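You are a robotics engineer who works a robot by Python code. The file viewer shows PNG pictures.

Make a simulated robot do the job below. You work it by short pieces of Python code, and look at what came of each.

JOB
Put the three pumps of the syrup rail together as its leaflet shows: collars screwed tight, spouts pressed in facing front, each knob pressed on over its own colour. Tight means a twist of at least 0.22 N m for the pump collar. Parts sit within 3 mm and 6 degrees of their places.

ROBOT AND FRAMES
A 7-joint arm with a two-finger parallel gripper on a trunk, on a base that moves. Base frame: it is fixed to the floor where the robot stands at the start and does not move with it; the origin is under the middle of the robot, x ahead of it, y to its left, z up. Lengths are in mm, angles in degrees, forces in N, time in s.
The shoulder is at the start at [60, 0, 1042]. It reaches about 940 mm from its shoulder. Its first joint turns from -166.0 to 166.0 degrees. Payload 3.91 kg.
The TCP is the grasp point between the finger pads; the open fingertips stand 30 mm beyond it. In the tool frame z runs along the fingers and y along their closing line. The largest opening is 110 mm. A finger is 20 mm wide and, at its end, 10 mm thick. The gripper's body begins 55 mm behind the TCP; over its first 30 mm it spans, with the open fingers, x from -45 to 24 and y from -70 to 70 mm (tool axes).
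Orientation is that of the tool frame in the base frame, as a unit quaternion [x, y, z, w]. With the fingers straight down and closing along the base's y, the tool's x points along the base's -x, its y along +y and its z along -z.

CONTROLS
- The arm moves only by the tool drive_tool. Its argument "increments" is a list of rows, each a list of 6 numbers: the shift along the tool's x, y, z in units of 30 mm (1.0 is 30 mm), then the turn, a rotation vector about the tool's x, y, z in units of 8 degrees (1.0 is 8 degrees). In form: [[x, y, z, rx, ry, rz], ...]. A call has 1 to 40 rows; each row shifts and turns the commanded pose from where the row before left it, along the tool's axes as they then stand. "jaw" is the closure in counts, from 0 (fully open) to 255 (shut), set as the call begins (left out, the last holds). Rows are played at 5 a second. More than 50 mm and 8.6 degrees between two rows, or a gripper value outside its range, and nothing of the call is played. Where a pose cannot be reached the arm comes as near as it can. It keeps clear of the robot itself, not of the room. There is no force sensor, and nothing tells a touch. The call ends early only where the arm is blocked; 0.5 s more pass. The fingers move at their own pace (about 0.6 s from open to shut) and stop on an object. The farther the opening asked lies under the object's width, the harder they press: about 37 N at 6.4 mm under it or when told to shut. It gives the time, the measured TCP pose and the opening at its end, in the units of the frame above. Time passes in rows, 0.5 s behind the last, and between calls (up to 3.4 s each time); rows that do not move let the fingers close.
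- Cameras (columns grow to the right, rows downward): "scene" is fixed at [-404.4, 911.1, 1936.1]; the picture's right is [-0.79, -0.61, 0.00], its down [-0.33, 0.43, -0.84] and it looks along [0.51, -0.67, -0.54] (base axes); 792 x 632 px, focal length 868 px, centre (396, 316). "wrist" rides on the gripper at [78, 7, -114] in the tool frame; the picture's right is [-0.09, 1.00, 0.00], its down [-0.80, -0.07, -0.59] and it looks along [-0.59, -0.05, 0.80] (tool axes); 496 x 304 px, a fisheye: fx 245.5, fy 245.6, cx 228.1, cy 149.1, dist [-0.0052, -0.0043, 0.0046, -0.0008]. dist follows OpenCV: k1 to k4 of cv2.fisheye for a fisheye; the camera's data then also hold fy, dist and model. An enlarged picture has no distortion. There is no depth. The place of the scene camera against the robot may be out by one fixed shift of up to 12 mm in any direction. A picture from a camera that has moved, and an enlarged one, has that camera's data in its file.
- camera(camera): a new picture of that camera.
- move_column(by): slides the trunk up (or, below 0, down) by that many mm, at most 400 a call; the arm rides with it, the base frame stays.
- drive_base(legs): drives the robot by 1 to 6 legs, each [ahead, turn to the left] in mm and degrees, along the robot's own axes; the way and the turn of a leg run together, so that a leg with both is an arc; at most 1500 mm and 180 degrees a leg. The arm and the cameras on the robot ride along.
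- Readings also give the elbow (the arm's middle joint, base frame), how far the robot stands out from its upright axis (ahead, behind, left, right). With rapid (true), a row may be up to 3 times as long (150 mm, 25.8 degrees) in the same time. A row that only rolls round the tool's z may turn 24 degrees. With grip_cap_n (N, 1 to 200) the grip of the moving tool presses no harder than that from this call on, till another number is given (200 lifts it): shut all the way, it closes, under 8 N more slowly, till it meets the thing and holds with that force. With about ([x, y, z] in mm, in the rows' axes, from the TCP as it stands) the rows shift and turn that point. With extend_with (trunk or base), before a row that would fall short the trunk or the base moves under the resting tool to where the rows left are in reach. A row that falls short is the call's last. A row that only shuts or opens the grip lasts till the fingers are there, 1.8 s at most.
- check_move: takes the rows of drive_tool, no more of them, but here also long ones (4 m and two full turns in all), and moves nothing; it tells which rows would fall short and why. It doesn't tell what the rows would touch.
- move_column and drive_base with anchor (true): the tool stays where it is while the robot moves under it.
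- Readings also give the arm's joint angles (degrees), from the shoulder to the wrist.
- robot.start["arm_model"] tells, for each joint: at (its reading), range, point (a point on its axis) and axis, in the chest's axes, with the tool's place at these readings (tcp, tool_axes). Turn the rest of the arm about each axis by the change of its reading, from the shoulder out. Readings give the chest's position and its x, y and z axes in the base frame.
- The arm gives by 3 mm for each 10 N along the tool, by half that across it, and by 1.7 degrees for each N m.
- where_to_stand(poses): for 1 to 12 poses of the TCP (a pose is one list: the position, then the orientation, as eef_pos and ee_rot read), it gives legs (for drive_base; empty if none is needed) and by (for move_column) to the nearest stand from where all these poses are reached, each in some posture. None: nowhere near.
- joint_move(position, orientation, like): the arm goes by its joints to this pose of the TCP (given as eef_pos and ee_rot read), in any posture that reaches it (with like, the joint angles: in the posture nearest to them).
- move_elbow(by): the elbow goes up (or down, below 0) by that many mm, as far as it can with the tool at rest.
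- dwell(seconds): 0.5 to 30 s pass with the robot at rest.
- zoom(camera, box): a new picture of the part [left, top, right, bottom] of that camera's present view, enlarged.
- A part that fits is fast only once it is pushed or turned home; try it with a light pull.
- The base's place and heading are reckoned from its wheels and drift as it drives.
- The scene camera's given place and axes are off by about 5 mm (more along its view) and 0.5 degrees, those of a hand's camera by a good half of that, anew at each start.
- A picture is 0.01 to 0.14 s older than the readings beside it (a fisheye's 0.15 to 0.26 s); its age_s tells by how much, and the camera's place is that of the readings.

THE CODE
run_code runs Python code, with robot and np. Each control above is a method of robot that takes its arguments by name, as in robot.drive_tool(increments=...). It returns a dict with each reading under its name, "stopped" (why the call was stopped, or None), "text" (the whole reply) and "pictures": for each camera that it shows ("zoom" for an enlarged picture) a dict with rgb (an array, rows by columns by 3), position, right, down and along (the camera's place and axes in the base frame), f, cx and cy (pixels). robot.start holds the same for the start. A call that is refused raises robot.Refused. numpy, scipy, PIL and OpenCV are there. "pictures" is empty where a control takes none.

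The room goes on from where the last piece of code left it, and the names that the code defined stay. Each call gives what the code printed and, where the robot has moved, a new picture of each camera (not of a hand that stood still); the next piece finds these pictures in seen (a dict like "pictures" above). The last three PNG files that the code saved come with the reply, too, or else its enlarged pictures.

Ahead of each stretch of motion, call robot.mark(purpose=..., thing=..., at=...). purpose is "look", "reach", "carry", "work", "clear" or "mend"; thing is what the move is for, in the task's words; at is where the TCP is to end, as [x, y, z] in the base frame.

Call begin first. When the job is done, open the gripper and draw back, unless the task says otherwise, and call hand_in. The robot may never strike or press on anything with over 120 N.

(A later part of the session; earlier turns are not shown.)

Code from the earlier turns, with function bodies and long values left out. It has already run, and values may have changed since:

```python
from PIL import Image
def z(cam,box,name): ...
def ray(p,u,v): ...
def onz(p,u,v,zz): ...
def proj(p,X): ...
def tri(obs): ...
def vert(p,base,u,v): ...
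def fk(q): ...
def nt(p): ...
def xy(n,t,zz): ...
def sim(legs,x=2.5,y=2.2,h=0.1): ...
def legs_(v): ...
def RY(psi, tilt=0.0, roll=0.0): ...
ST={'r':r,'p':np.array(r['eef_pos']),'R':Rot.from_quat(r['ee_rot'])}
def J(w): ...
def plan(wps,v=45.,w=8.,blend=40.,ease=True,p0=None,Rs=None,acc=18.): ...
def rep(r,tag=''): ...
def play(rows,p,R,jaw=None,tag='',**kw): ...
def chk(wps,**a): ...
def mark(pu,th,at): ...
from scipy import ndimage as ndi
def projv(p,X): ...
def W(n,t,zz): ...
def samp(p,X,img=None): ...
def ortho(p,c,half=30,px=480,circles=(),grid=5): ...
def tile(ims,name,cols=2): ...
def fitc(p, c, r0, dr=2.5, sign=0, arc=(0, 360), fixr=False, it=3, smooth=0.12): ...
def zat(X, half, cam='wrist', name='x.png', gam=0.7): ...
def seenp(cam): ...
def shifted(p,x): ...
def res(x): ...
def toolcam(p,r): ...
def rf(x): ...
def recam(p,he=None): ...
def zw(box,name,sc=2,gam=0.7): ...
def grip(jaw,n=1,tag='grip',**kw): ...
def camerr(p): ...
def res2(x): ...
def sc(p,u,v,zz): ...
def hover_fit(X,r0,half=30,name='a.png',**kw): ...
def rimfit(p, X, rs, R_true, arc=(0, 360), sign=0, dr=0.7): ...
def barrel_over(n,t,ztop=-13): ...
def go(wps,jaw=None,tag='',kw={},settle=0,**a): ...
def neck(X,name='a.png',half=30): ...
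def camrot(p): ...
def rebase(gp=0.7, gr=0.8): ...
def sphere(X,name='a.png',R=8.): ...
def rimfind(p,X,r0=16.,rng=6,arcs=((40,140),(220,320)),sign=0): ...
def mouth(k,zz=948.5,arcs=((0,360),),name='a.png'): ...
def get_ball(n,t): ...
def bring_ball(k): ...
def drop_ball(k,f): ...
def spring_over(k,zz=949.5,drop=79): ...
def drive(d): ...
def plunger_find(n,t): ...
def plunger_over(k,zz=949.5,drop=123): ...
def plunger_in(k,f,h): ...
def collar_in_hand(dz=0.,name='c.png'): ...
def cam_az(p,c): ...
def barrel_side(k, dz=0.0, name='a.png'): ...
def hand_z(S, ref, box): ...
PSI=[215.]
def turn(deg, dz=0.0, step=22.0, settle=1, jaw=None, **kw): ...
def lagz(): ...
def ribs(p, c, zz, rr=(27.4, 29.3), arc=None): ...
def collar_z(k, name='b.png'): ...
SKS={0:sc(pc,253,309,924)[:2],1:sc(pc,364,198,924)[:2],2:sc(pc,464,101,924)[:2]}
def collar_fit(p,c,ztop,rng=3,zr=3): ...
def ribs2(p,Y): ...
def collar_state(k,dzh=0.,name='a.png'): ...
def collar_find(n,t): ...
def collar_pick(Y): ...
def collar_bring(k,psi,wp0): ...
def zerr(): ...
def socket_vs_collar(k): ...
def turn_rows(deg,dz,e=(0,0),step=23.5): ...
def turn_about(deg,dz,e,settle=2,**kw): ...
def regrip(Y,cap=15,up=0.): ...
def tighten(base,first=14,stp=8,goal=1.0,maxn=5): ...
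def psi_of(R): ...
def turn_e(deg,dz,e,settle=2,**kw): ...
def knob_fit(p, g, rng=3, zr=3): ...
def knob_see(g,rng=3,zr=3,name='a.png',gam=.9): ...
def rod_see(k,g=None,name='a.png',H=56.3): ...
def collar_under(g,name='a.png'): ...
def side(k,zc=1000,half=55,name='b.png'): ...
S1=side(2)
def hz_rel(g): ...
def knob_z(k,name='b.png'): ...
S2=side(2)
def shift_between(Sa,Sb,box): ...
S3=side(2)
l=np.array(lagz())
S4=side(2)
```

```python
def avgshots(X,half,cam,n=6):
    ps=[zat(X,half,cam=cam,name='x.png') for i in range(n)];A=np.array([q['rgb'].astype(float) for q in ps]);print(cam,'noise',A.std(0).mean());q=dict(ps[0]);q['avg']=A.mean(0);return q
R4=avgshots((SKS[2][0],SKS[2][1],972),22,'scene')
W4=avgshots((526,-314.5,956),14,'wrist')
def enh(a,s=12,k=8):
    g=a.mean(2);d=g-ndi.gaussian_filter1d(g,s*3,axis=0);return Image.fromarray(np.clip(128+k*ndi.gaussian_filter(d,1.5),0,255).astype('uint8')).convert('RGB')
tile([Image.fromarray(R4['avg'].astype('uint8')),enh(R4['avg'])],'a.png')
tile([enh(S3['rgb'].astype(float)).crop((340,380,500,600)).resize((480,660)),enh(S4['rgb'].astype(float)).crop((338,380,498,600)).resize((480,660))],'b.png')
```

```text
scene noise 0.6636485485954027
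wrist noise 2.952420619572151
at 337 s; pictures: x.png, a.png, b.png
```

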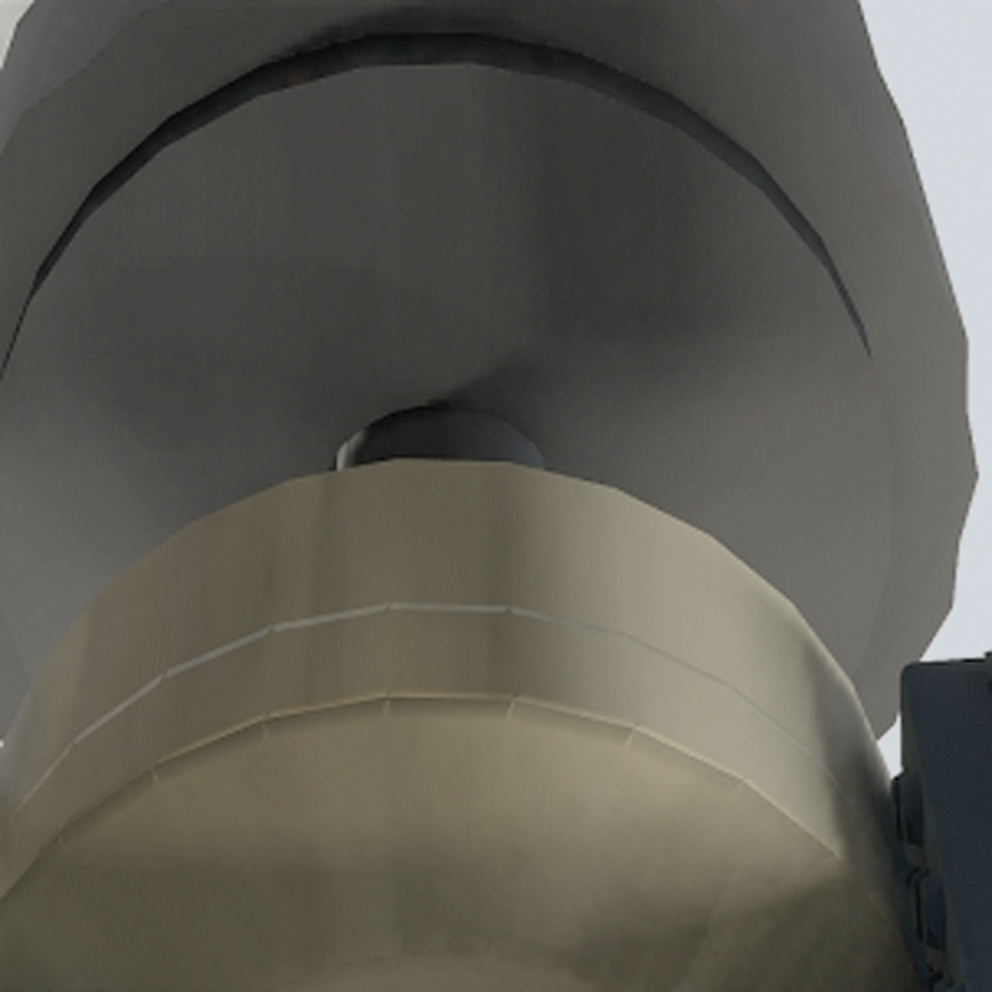

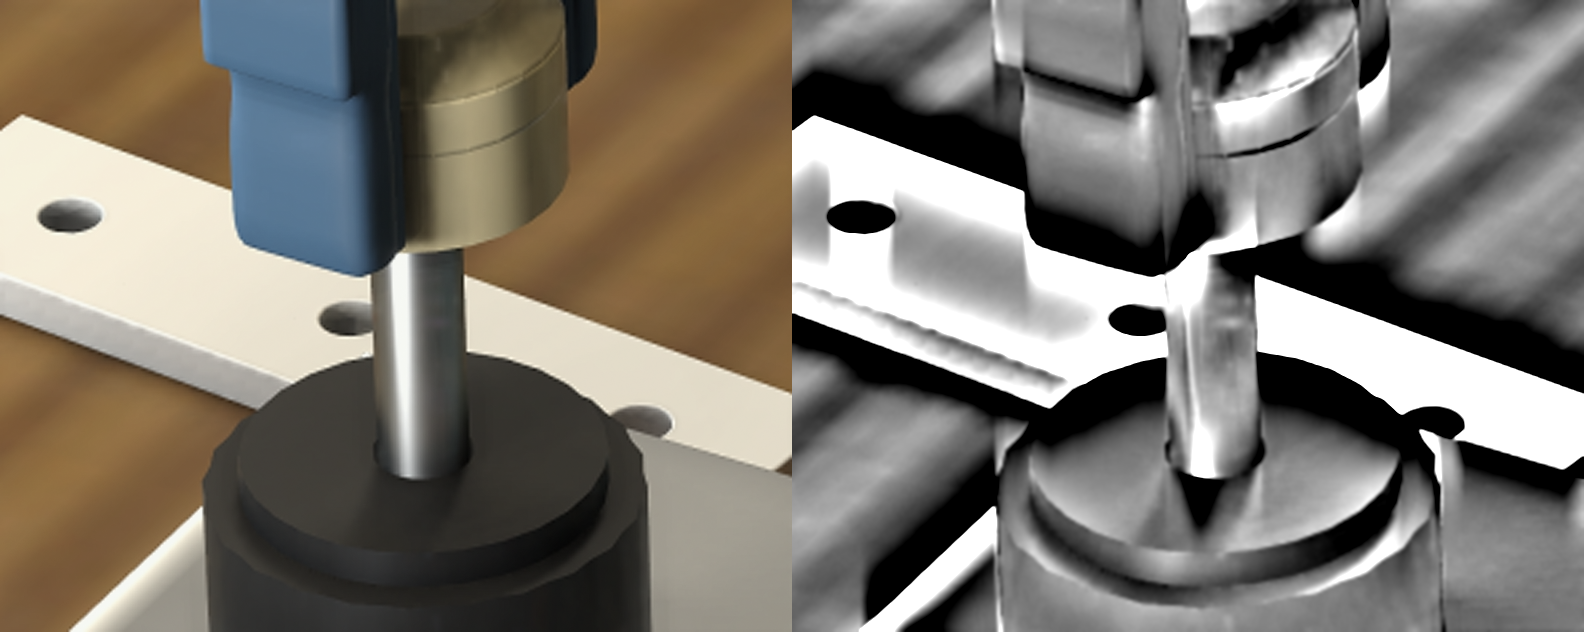

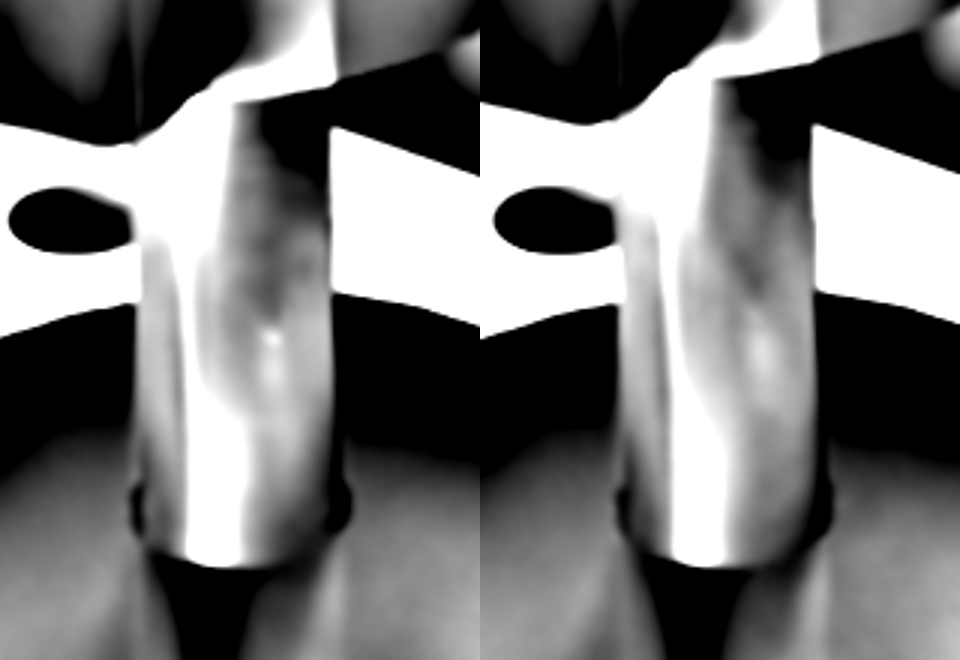

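```python
def edge_u(S,k,zs,u0,w=1.5):
    # sideways place (mm, along the picture's right) of a vertical outline near u0, at the heights zs
    az=np.radians(cam_az(S,SKS[k]));e=np.array([-np.sin(az),np.cos(az)]);us=np.arange(u0-w,u0+w,.02);out=[]
    for zz in zs:
        Z=zz+np.linspace(-1,1,7)[:,None];v=samp(S,W(SKS[k][0]+e[0]*us+0*Z,SKS[k][1]+e[1]*us+0*Z,Z+0*us)).mean(0)
        d=np.linalg.norm(ndi.gaussian_filter1d(v,6,axis=0,order=1),axis=1);out.append(us[d.argmax()])
    return np.array(out)
for nm,S_,zk in(('S1',S1,1003.3),('S2',S2,996),('S3',S3,996),('S4',S4,997.5)):
    zs=[958,964,970,976];L=edge_u(S_,2,zs,-6.3);R_=edge_u(S_,2,zs,5.5);Kr=edge_u(S_,2,[zk+3,zk+6,zk+9],19.6)
    print(nm,'L',L,'R',R_,'mid',(L+R_)/2,'knob right',Kr,'axis',Kr.mean()-19.9)
```

```text
S1 L [-5.   -5.72 -5.6  -5.58] R [6.16 5.08 6.34 6.3 ] mid [ 0.58 -0.32  0.37  0.36] knob right [20.7  20.8  20.84] axis 0.8799999999999457
S2 L [-5.54 -6.1  -6.   -6.04] R [5.82 5.96 5.84 5.94] mid [ 0.14 -0.07 -0.08 -0.05] knob right [19.9  19.96 20.  ] axis 0.053333333333295485
S3 L [-5.56 -6.1  -6.02 -6.04] R [5.8  4.42 5.82 5.92] mid [ 0.12 -0.84 -0.1  -0.06] knob right [19.92 19.98 20.02] axis 0.07333333333329506
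S4 L [-5.5  -6.16 -6.26 -6.22] R [5.78 4.46 5.76 5.66] mid [ 0.14 -0.85 -0.25 -0.28] knob right [19.6  19.64 19.7 ] axis -0.2533333333333623
at 337 s; pictures: none, as the robot has not moved
```

```python
r=go([(xy(525.2,-314.55,1027.6),None,2)],settle=1);S5=side(2)
for nm,S_,zk in(('S5',S5,997),):
    zs=[958,964,970,976];L=edge_u(S_,2,zs,-6.);R_=edge_u(S_,2,zs,6);Kr=edge_u(S_,2,[zk+3,zk+6,zk+9],20)
    print(nm,'L',L,'R',R_,'mid',(L+R_)/2,'knob right',Kr,'axis',Kr.mean()-19.9)
print('knob moved',shift_between(S3,S5,(425,240,515,380)))
```

```text
t 337.7 cmd [ 525.2  -314.55 1027.6 ] err [2.13 1.32 1.2 ] rot [-0.24 -0.1  -0.21] open 38.1 q [-5.9, 9.8, -4.3, 138.0, 1.2, 32.0, 1.4] ch 1142.0  
S5 L [-5.54 -6.12 -6.14 -6.06] R [5.8  5.96 5.8  5.92] mid [ 0.13 -0.08 -0.17 -0.07] knob right [19.9 19.9 19.9] axis -2.842170943040401e-14
knob moved (np.int64(-1), np.float64(1.1969452342203533))
at 338 s; pictures: scene, wrist, b.png
```

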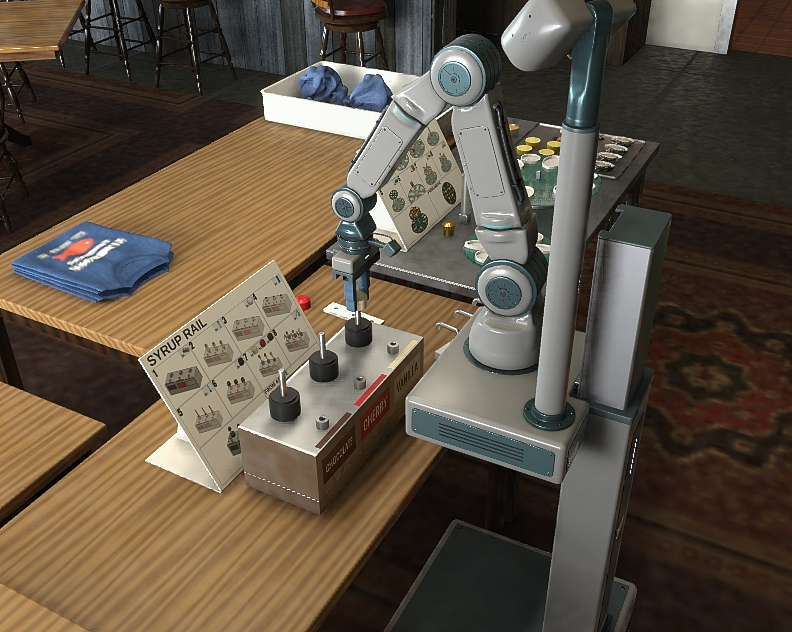

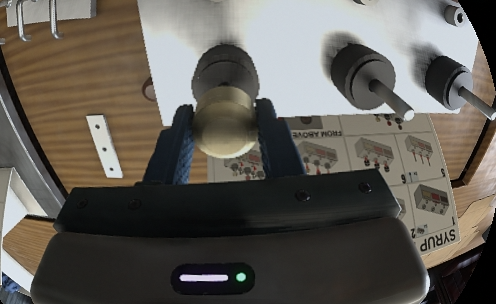

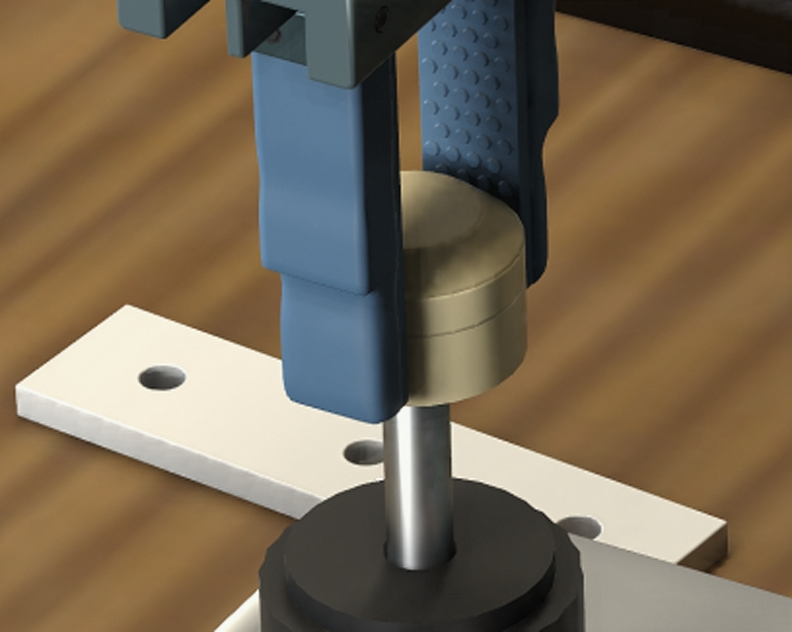

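```python
mark('clear','vanilla knob',xy(525.5,-314.4,1080))
go([(xy(525.5,-314.4,1025.5),None,3)])
grip(J(60))
KRD=np.array([843.2,-570.])
wp=[(xy(525.5,-314.4,1085),RY(0)),(xy(680,-470,1080),RY(20)),(xy(KRD[0],KRD[1],915),RY(40)),(xy(KRD[0],KRD[1],835),RY(40),18)]
rows,p2,q2=plan(wp,blend=25);t_=robot.check_move(increments=rows[:40])['text'];print(len(rows),t_);assert 'every row' in t_
mark('reach','cherry knob',xy(KRD[0],KRD[1],790))
r=go(wp,blend=25,settle=2);PSI[0]=40
p,K=knob_see((KRD[0],KRD[1],778.5),rng=5,zr=3)
S6=side(2);print('knob moved',shift_between(S3,S6,(425,240,515,380)))
```

```text
t 338.2 cmd [ 525.5 -314.4 1025.5] err [2.51 0.95 3.  ] rot [-0.25 -0.21 -0.32] open 38.1 q [-6.1, 9.8, -4.4, 138.2, 1.1, 31.7, 1.7] ch 1142.0  
grip t 338.8 cmd [ 525.5 -314.4 1025.5] err [ 1.85 -0.56  0.9 ] rot [-0.45  0.15 -0.21] open 60.1 q [-6.2, 10.3, -4.4, 137.8, 0.8, 32.1, 1.9] ch 1142.0  
18 every row is in reach
 t 342.9 cmd [ 843.2 -570.   835. ] err [ 1.83 -0.49  1.9 ] rot [-0.33 -0.09 -0.21] open 60.1 q [20.9, 73.3, -0.9, 52.3, 0.7, 54.3, -60.8] ch 1142.0  
knob [ 844.15 -569.58  779.02] 1.17 in tool [-1.   -0.29 55.98] rel [  0.95   0.42 -55.98]
knob moved (np.int64(15), np.float64(-11.903844566027553))
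at 343 s; pictures: scene, wrist, x.png, a.png, b.png
```

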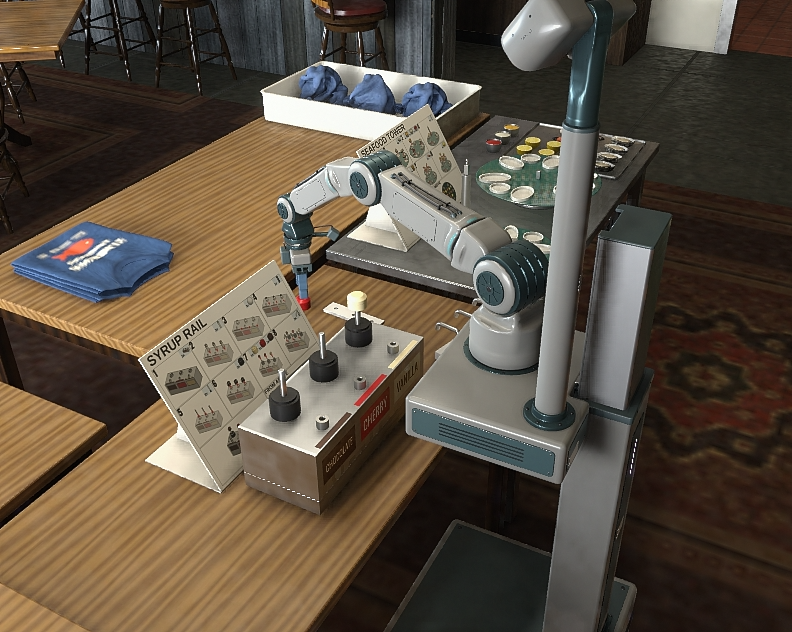

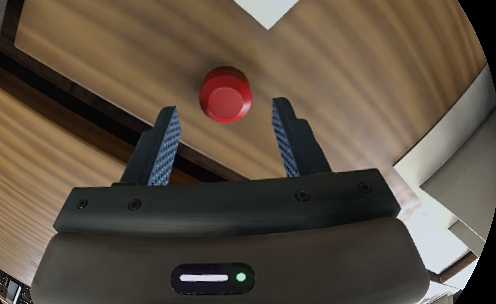

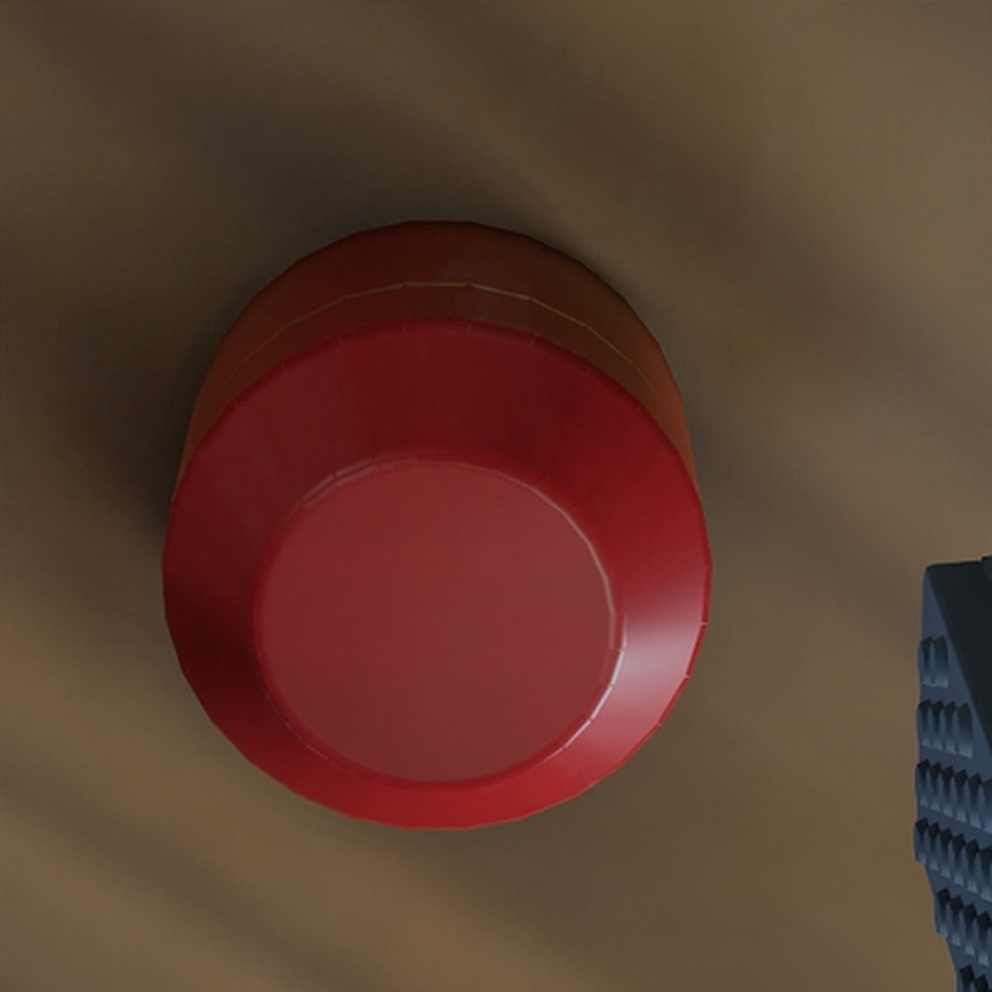

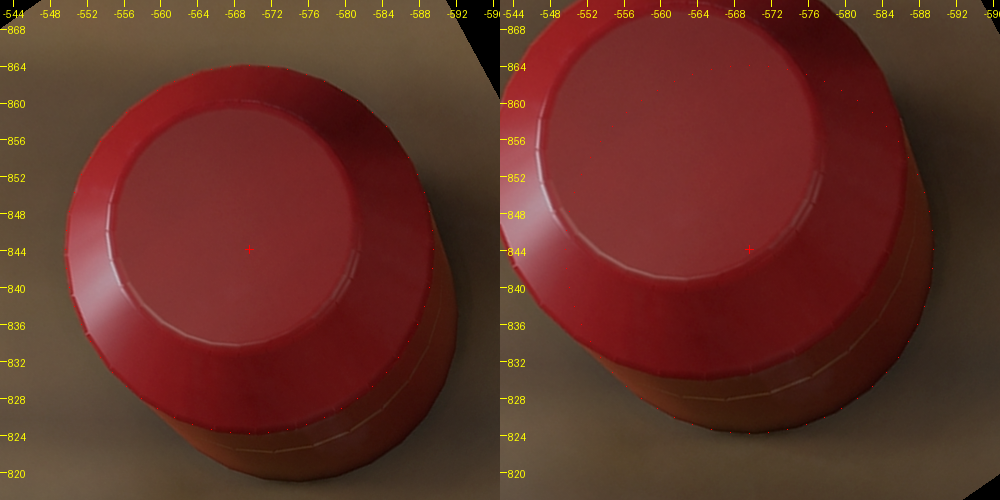

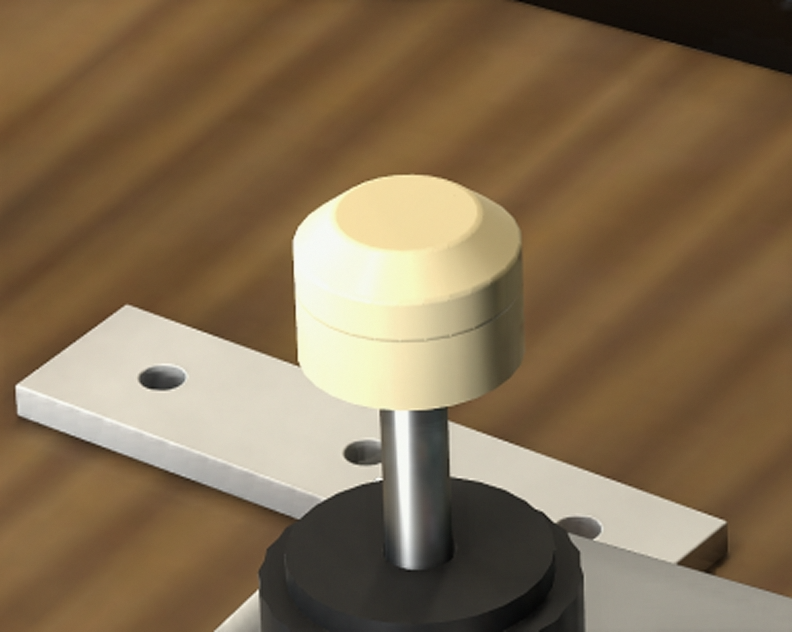

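```python
go([(xy(K[0],K[1],820),None),(xy(K[0],K[1],K[2]+10.8),None)],v=16,blend=6)
r=grip(255,n=3);assert 35<r['opening']<41;p,K2=knob_see(K,name='c.png');rel=K2-nt(ST['p'])
mark('carry','cherry knob',xy(527,-178.6,1028))
wp=[(xy(K[0],K[1],900),RY(40)),(xy(660,-400,1110),RY(45)),(xy(527,-178.6,1128),RY(50)),(xy(527,-178.6,1104),RY(50),10)]
rows,p2,q2=plan(wp,blend=45);t_=robot.check_move(increments=rows[:40])['text'];print(len(rows),t_);assert 'every row' in t_
r=go(wp,blend=45,settle=3);PSI[0]=50
p,K2=knob_see(nt(ST['p'])+rel,rng=1.5,zr=1.5,name='c.png')
pr,YC,RT=rod_see(1,H=55.8)
```

```text
t 344.2 cmd [ 844.15 -569.58  789.82] err [ 0.21 -2.52  3.08] rot [-0.36  0.02 -0.21] open 60.1 q [21.0, 78.8, -0.8, 48.3, 0.6, 52.7, -60.8] ch 1142.0  
grip t 345.2 cmd [ 844.15 -569.58  789.82] err [ 0.12 -2.41  2.88] rot [-0.36  0.02 -0.21] open 38.2 q [21.0, 78.8, -0.8, 48.3, 0.6, 52.7, -60.8] ch 1142.0  
knob [ 845.14 -568.73  779.45] 1.13 in tool [-1.3   0.01 10.38] rel [  0.99   0.85 -10.38]
19 every row is in reach
 t 349.7 cmd [ 527.  -178.6 1104. ] err [ 0.29 -0.38  0.8 ] rot [-0.11 -0.04 -0.07] open 38.1 q [-11.9, 5.1, 13.0, 127.4, -1.8, 47.6, -23.3] ch 1142.5  
knob [ 527.87 -177.5  1093.61] 1.15 in tool [-1.4   0.04 10.39] rel [  0.87   1.1  -10.39]
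ez 0.63 collar [ 527.1  -180.4   955.92] 1.11 rod tip [ 527.08 -179.85    4.54    0.74]
at 350 s; pictures: scene, wrist, c.png, x.png, a.png
```

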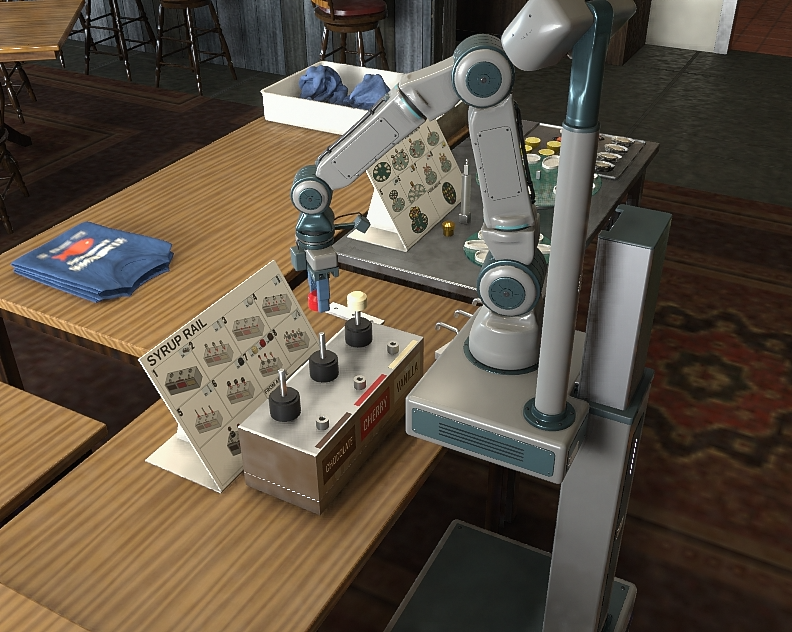

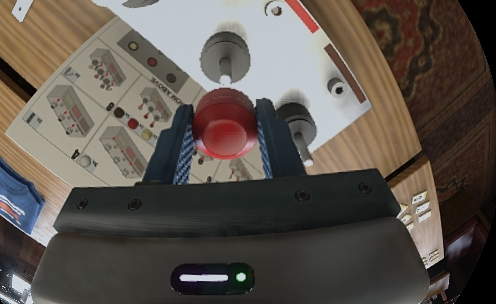

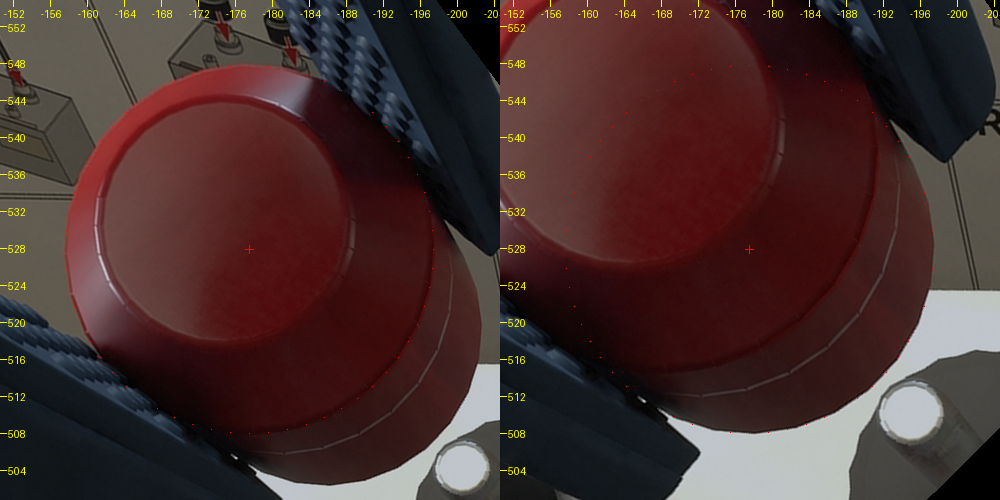

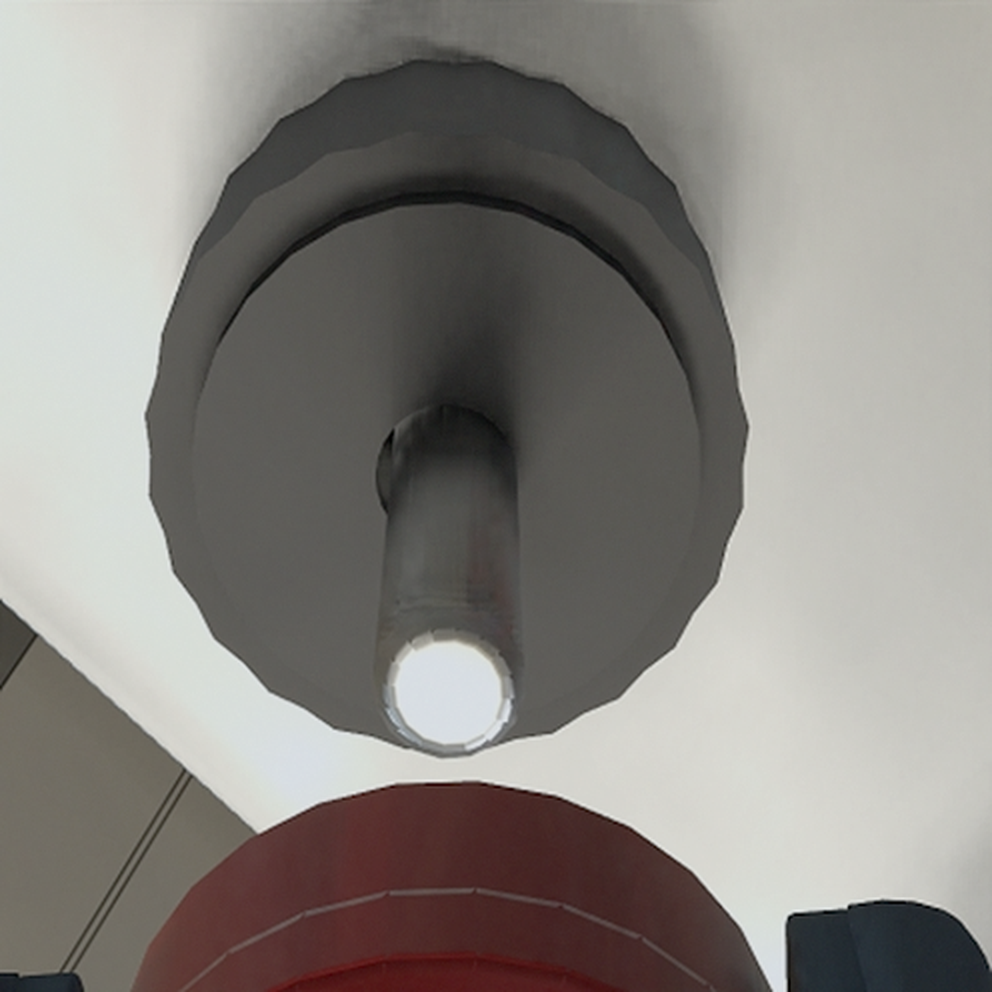

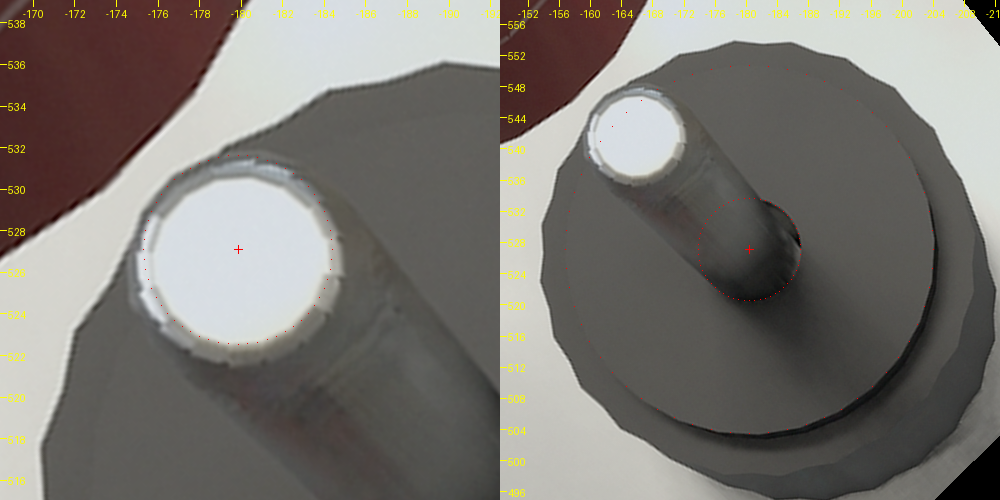

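```python
r=go([(xy(525.7,-180.9,1080),None,20),(xy(525.7,-180.9,1045),None,14)],blend=8,settle=3);ez=zerr()
p,K2=knob_see(nt(ST['p'])+[.9,1.1,-10.4],rng=1,zr=1,name='c.png')
pc_,o=collar_under((527,-180.3))
```

```text
t 351.5 cmd [ 525.7 -180.9 1045. ] err [1.71 0.78 1.2 ] rot [-0.07 -0.15 -0.07] open 38.1 q [-12.6, 11.5, 12.5, 131.7, -4.4, 37.1, -20.9] ch 1142.5  
knob [ 526.59 -179.81 1034.66] 1.14 in tool [-1.41  0.02 10.34] rel [  0.89   1.09 -10.34]
ez 1.08 [array([ 527.87, -180.13,   23.65,    1.  ]), array([ 527.95, -180.01,    6.58,    0.93]), array([ 527.67, -180.3 ,   28.25,    0.75])] free fit [ 527.4  -180.5   955.77]
at 352 s; pictures: scene, wrist, c.png, x.png, a.png
```

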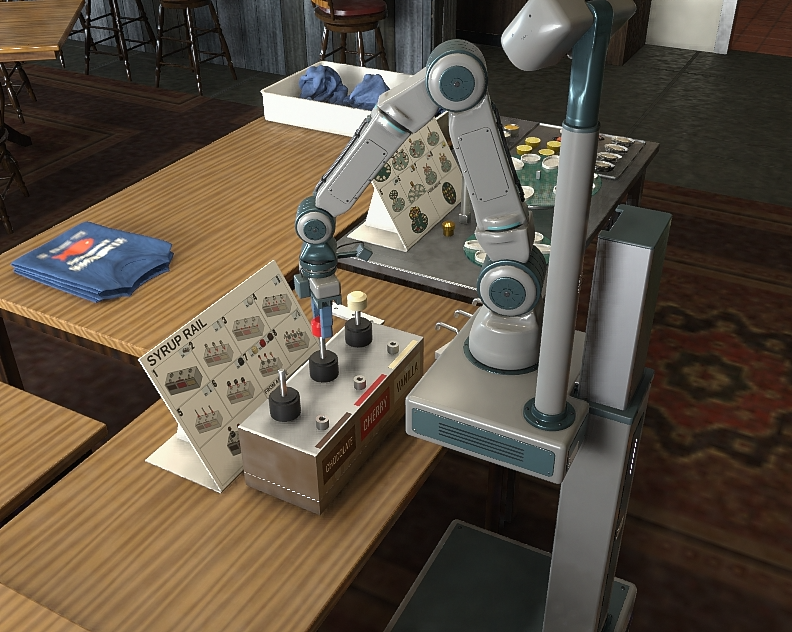

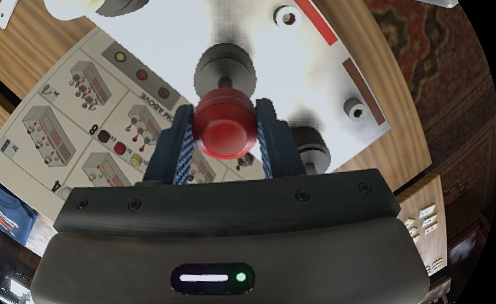

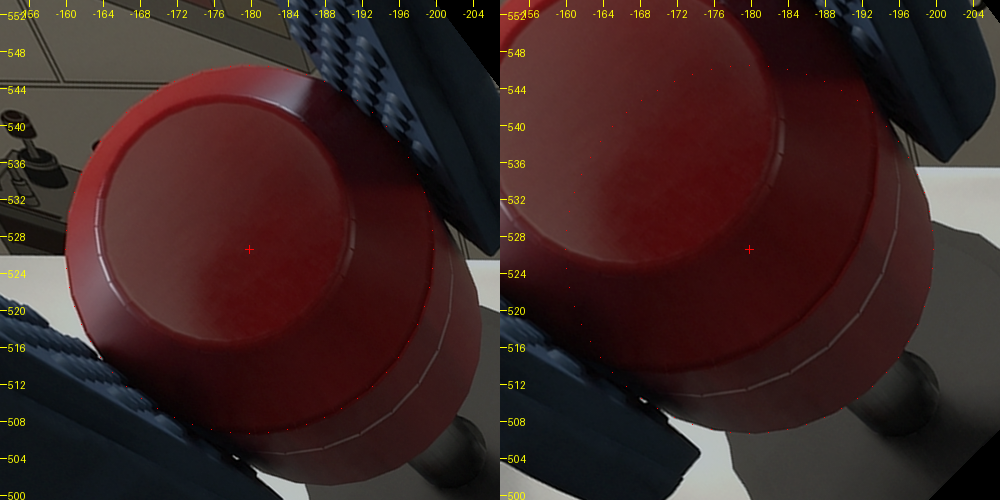

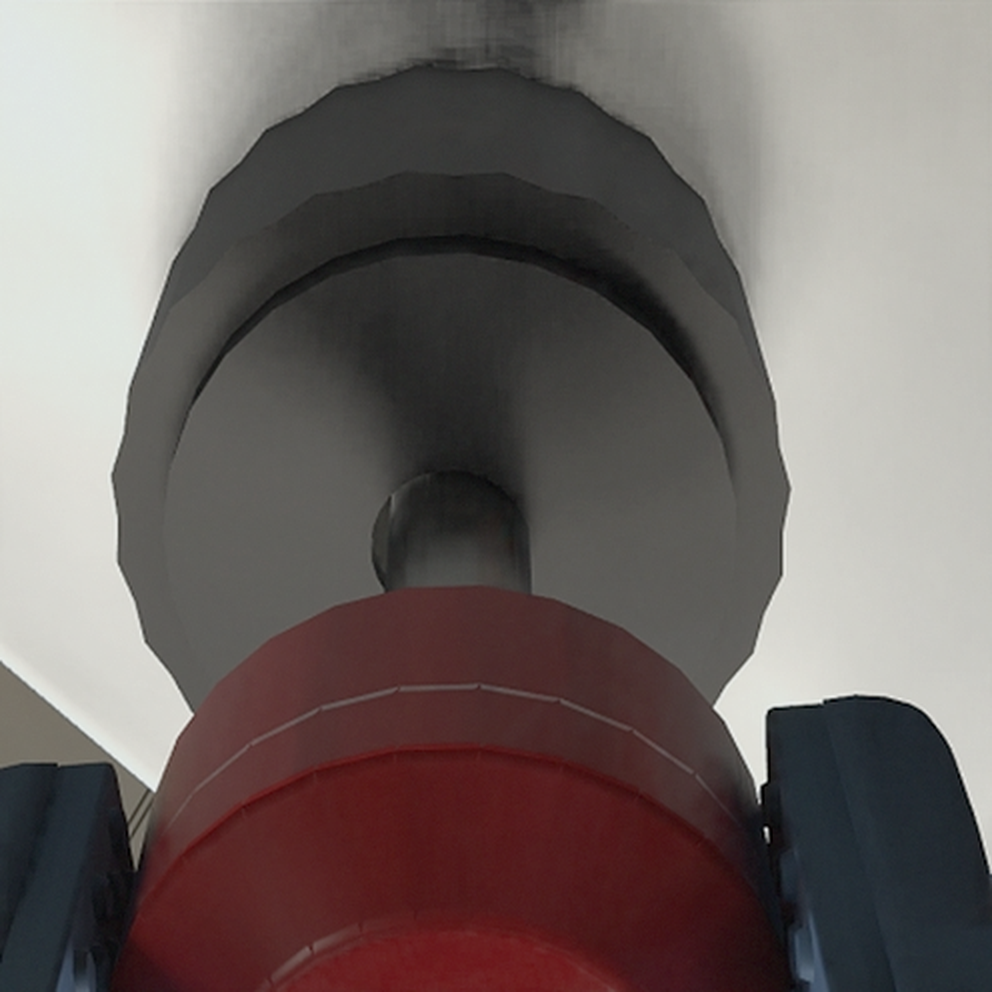

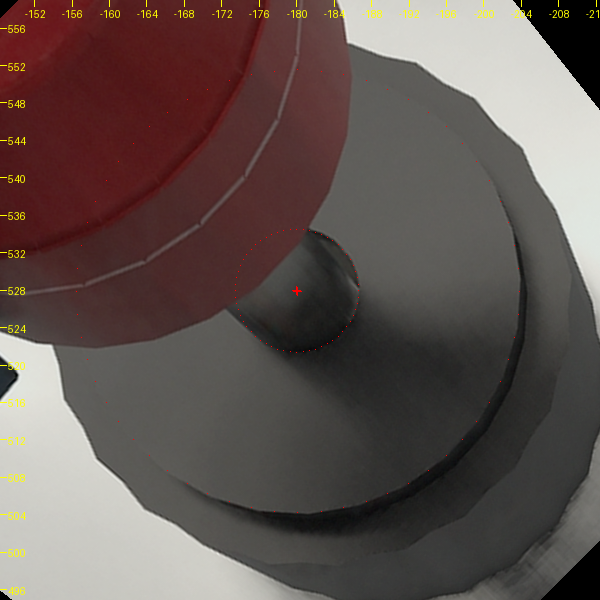

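```python
def coax(S_,k,zk,nm=''):
    zs=[966,970,974];L=edge_u(S_,k,zs,-6.);R_=edge_u(S_,k,zs,6);Kr=edge_u(S_,k,[zk+3,zk+6,zk+9],20,2);Kl=edge_u(S_,k,[zk+3,zk+6,zk+9],-20,2)
    print(nm,'rod',(L+R_)/2,'knob right',Kr-19.9,'left',Kl+19.9)
e0=zerr()
r=go([(xy(526.55,-180.85,1043),None,3),(xy(526.55,-180.85,1034),None,4)],blend=1,settle=1);e1=zerr();print(e0,e1);assert e1<e0+1.8
S1=side(1,name='a.png');coax(S1,1,1003,'in')
mark('work','cherry knob',xy(526.55,-180.85,1017))
r=go([(xy(526.55,-180.85,1016.6),None,3.5)],settle=1);l=np.array(lagz());print(l,'F≈%.0f'%((l[2:].mean()-(e0+e1)/2)/.3),'hand z %.1f'%(1016.6+l[2:].mean()))
p,K2=knob_see(nt(ST['p'])+[.9,1.1,-10.],rng=1,zr=2,name='c.png')
S2=side(1);coax(S2,1,996,'pressed')
```

```text
t 352.6 cmd [ 526.55 -180.85 1034.  ] err [ 1.91 -0.86  0.7 ] rot [-0.07 -0.15 -0.07] open 38.1 q [-12.9, 13.1, 12.3, 132.0, -5.1, 35.2, -20.3] ch 1142.5  
1.0810199747559182 0.6245129654906805
in rod [0.47 0.35 0.41] knob right [0.24 0.24 0.28] left [0.26 0.18 0.22]
 t 354.2 cmd [ 526.55 -180.85 1016.6 ] err [ 1.84  0.57 12.3 ] rot [ 0.08 -0.22 -0.01] open 38.1 q [-13.0, 14.2, 12.1, 132.2, -5.5, 33.8, -20.0] ch 1142.2  
[-0.01 -0.11 12.3  11.51] F≈37 hand z 1028.5
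knob [ 527.44 -179.76 1006.46] 1.16 in tool [-1.41  0.02 10.14] rel [  0.89   1.09 -10.14]
pressed rod [0.21 0.04 0.09] knob right [-0.14 -0.28 -0.6 ] left [-0.08 -0.04 -0.08]
at 354 s; pictures: scene, wrist, x.png, c.png, b.png
```

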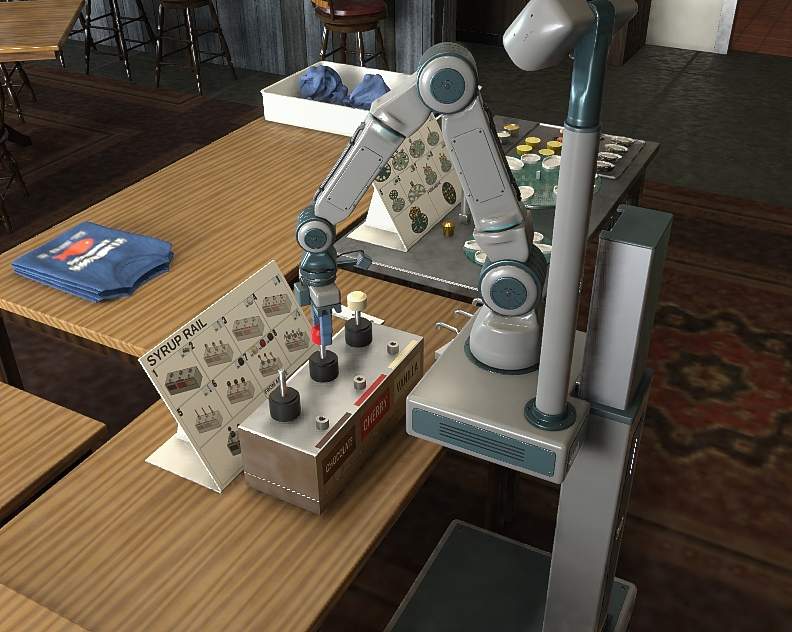

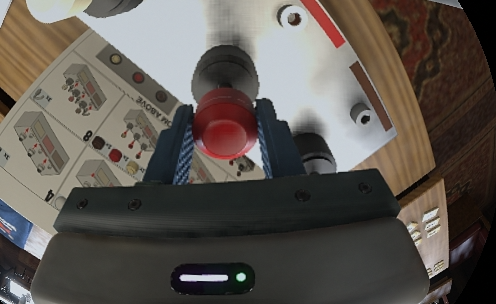

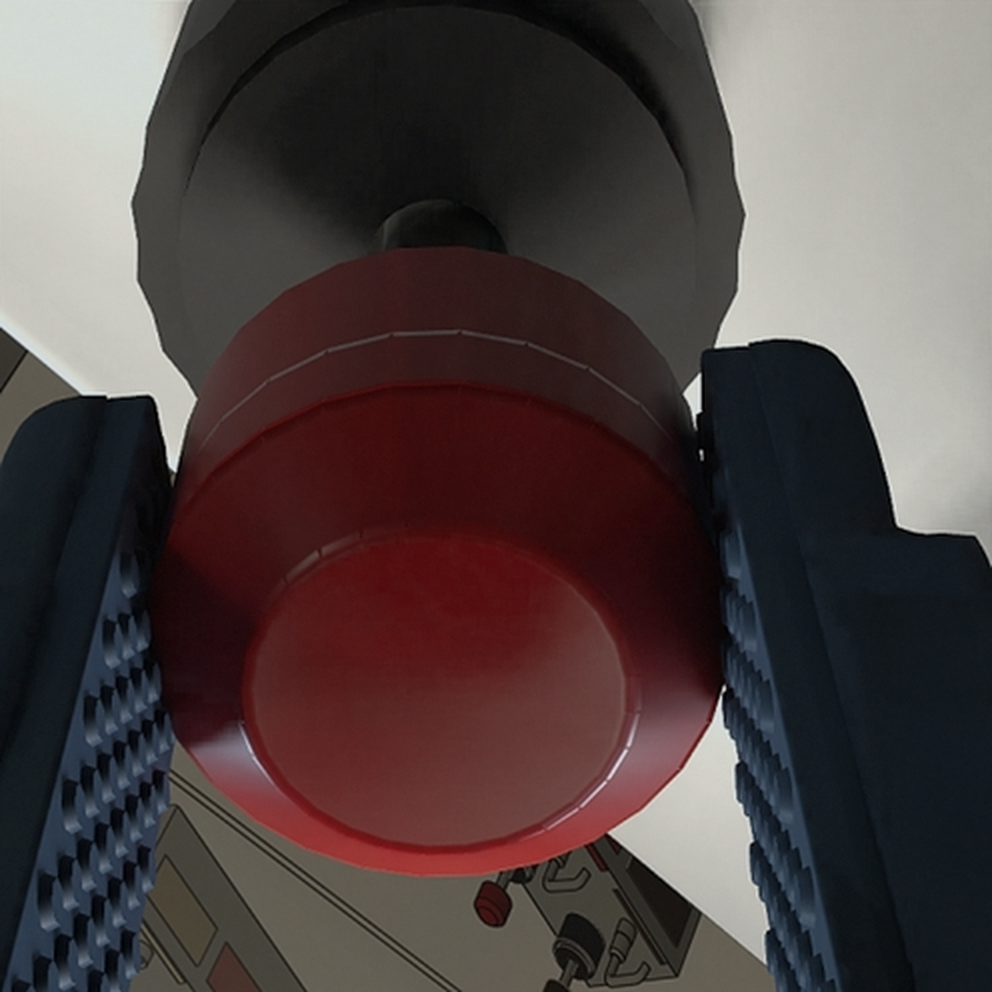

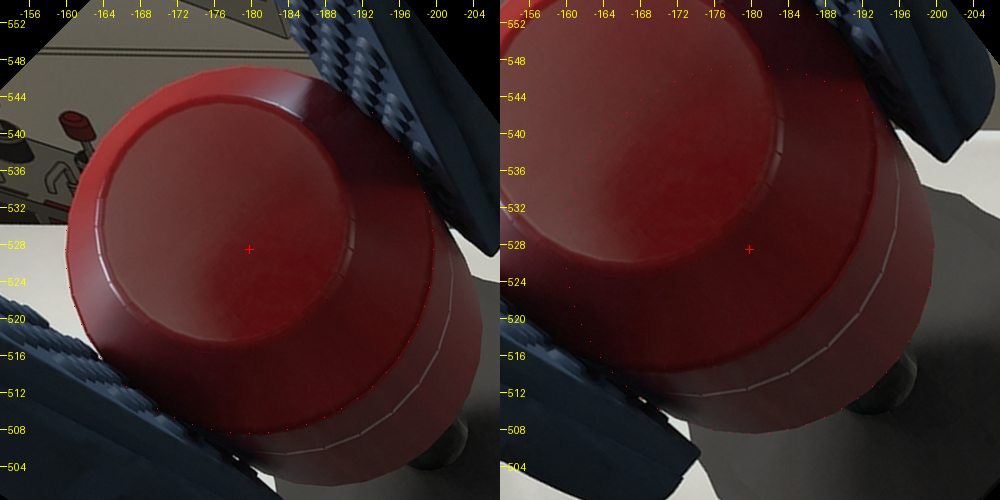

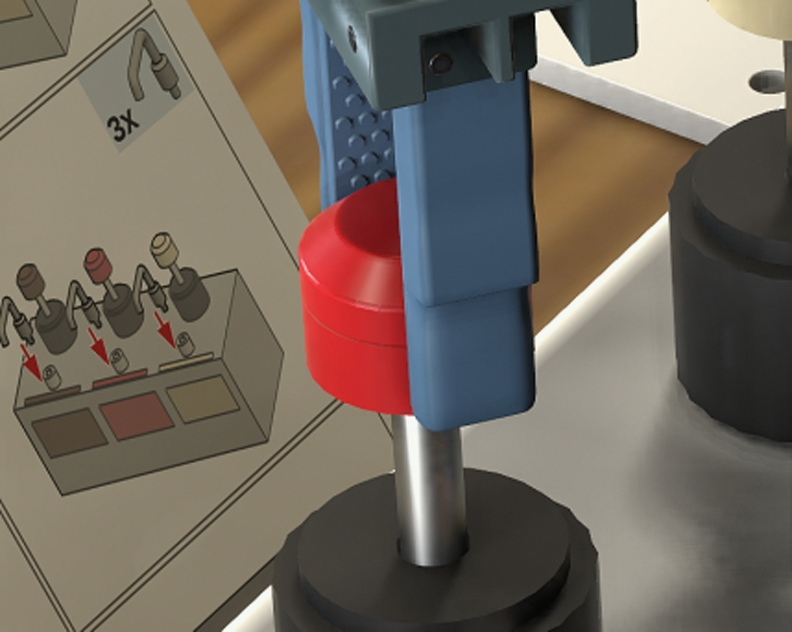

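```python
mark('clear','cherry knob',xy(526.55,-180.85,1088))
go([(xy(526.55,-180.85,1026.8),None,6)])
grip(J(60))
KB0=np.array([574.,-443.5]);RB=RY(90,12)
wp=[(xy(526.55,-180.85,1090),RY(50)),(xy(572,-452,1085),RY(90,10)),(xy(KB0[0],KB0[1]-5,930),RB),(xy(KB0[0],KB0[1]-5,860),RB,18)]
rows,p2,q2=plan(wp,blend=35);t_=robot.check_move(increments=rows[:40])['text'];print(len(rows),t_);assert 'every row' in t_
mark('reach','chocolate knob',xy(KB0[0],KB0[1]-4.4,792))
r=go(wp,blend=35,settle=2);PSI[0]=90
p,K=knob_see((KB0[0],KB0[1],779),rng=5,zr=3,name='c.png')
pz=zat((575,-400,790),70,name='x.png');ez=zerr();print(ez)
ortho(pz,(575,-420,760-ez),half=50,px=700,grid=5).save('a.png')
```

```text
t 355.1 cmd [ 526.55 -180.85 1026.8 ] err [1.76 0.68 2.3 ] rot [-0.18 -0.19 -0.01] open 38.1 q [-13.1, 13.9, 12.1, 132.4, -5.5, 34.0, -19.9] ch 1142.1  
grip t 355.8 cmd [ 526.55 -180.85 1026.8 ] err [1.74 0.58 2.5 ] rot [-0.22 -0.08 -0.01] open 60.1 q [-13.1, 14.0, 12.1, 132.3, -5.6, 34.2, -19.9] ch 1142.3  
17 every row is in reach
 t 359.6 cmd [ 574.  -448.5  860. ] err [ 0.62 -0.8   2.4 ] rot [-0.28 -0.15 -0.06] open 60.1 q [29.3, 43.0, 5.6, 124.0, 21.3, 19.1, -135.0] ch 1141.9  
knob [ 579.06 -440.5   782.3 ] 0.43 in tool [ 8.33 -5.06 77.67] rel [  5.06   8.   -77.7 ]
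1.9429932526484208
at 360 s; pictures: scene, wrist, c.png, x.png, a.png
```

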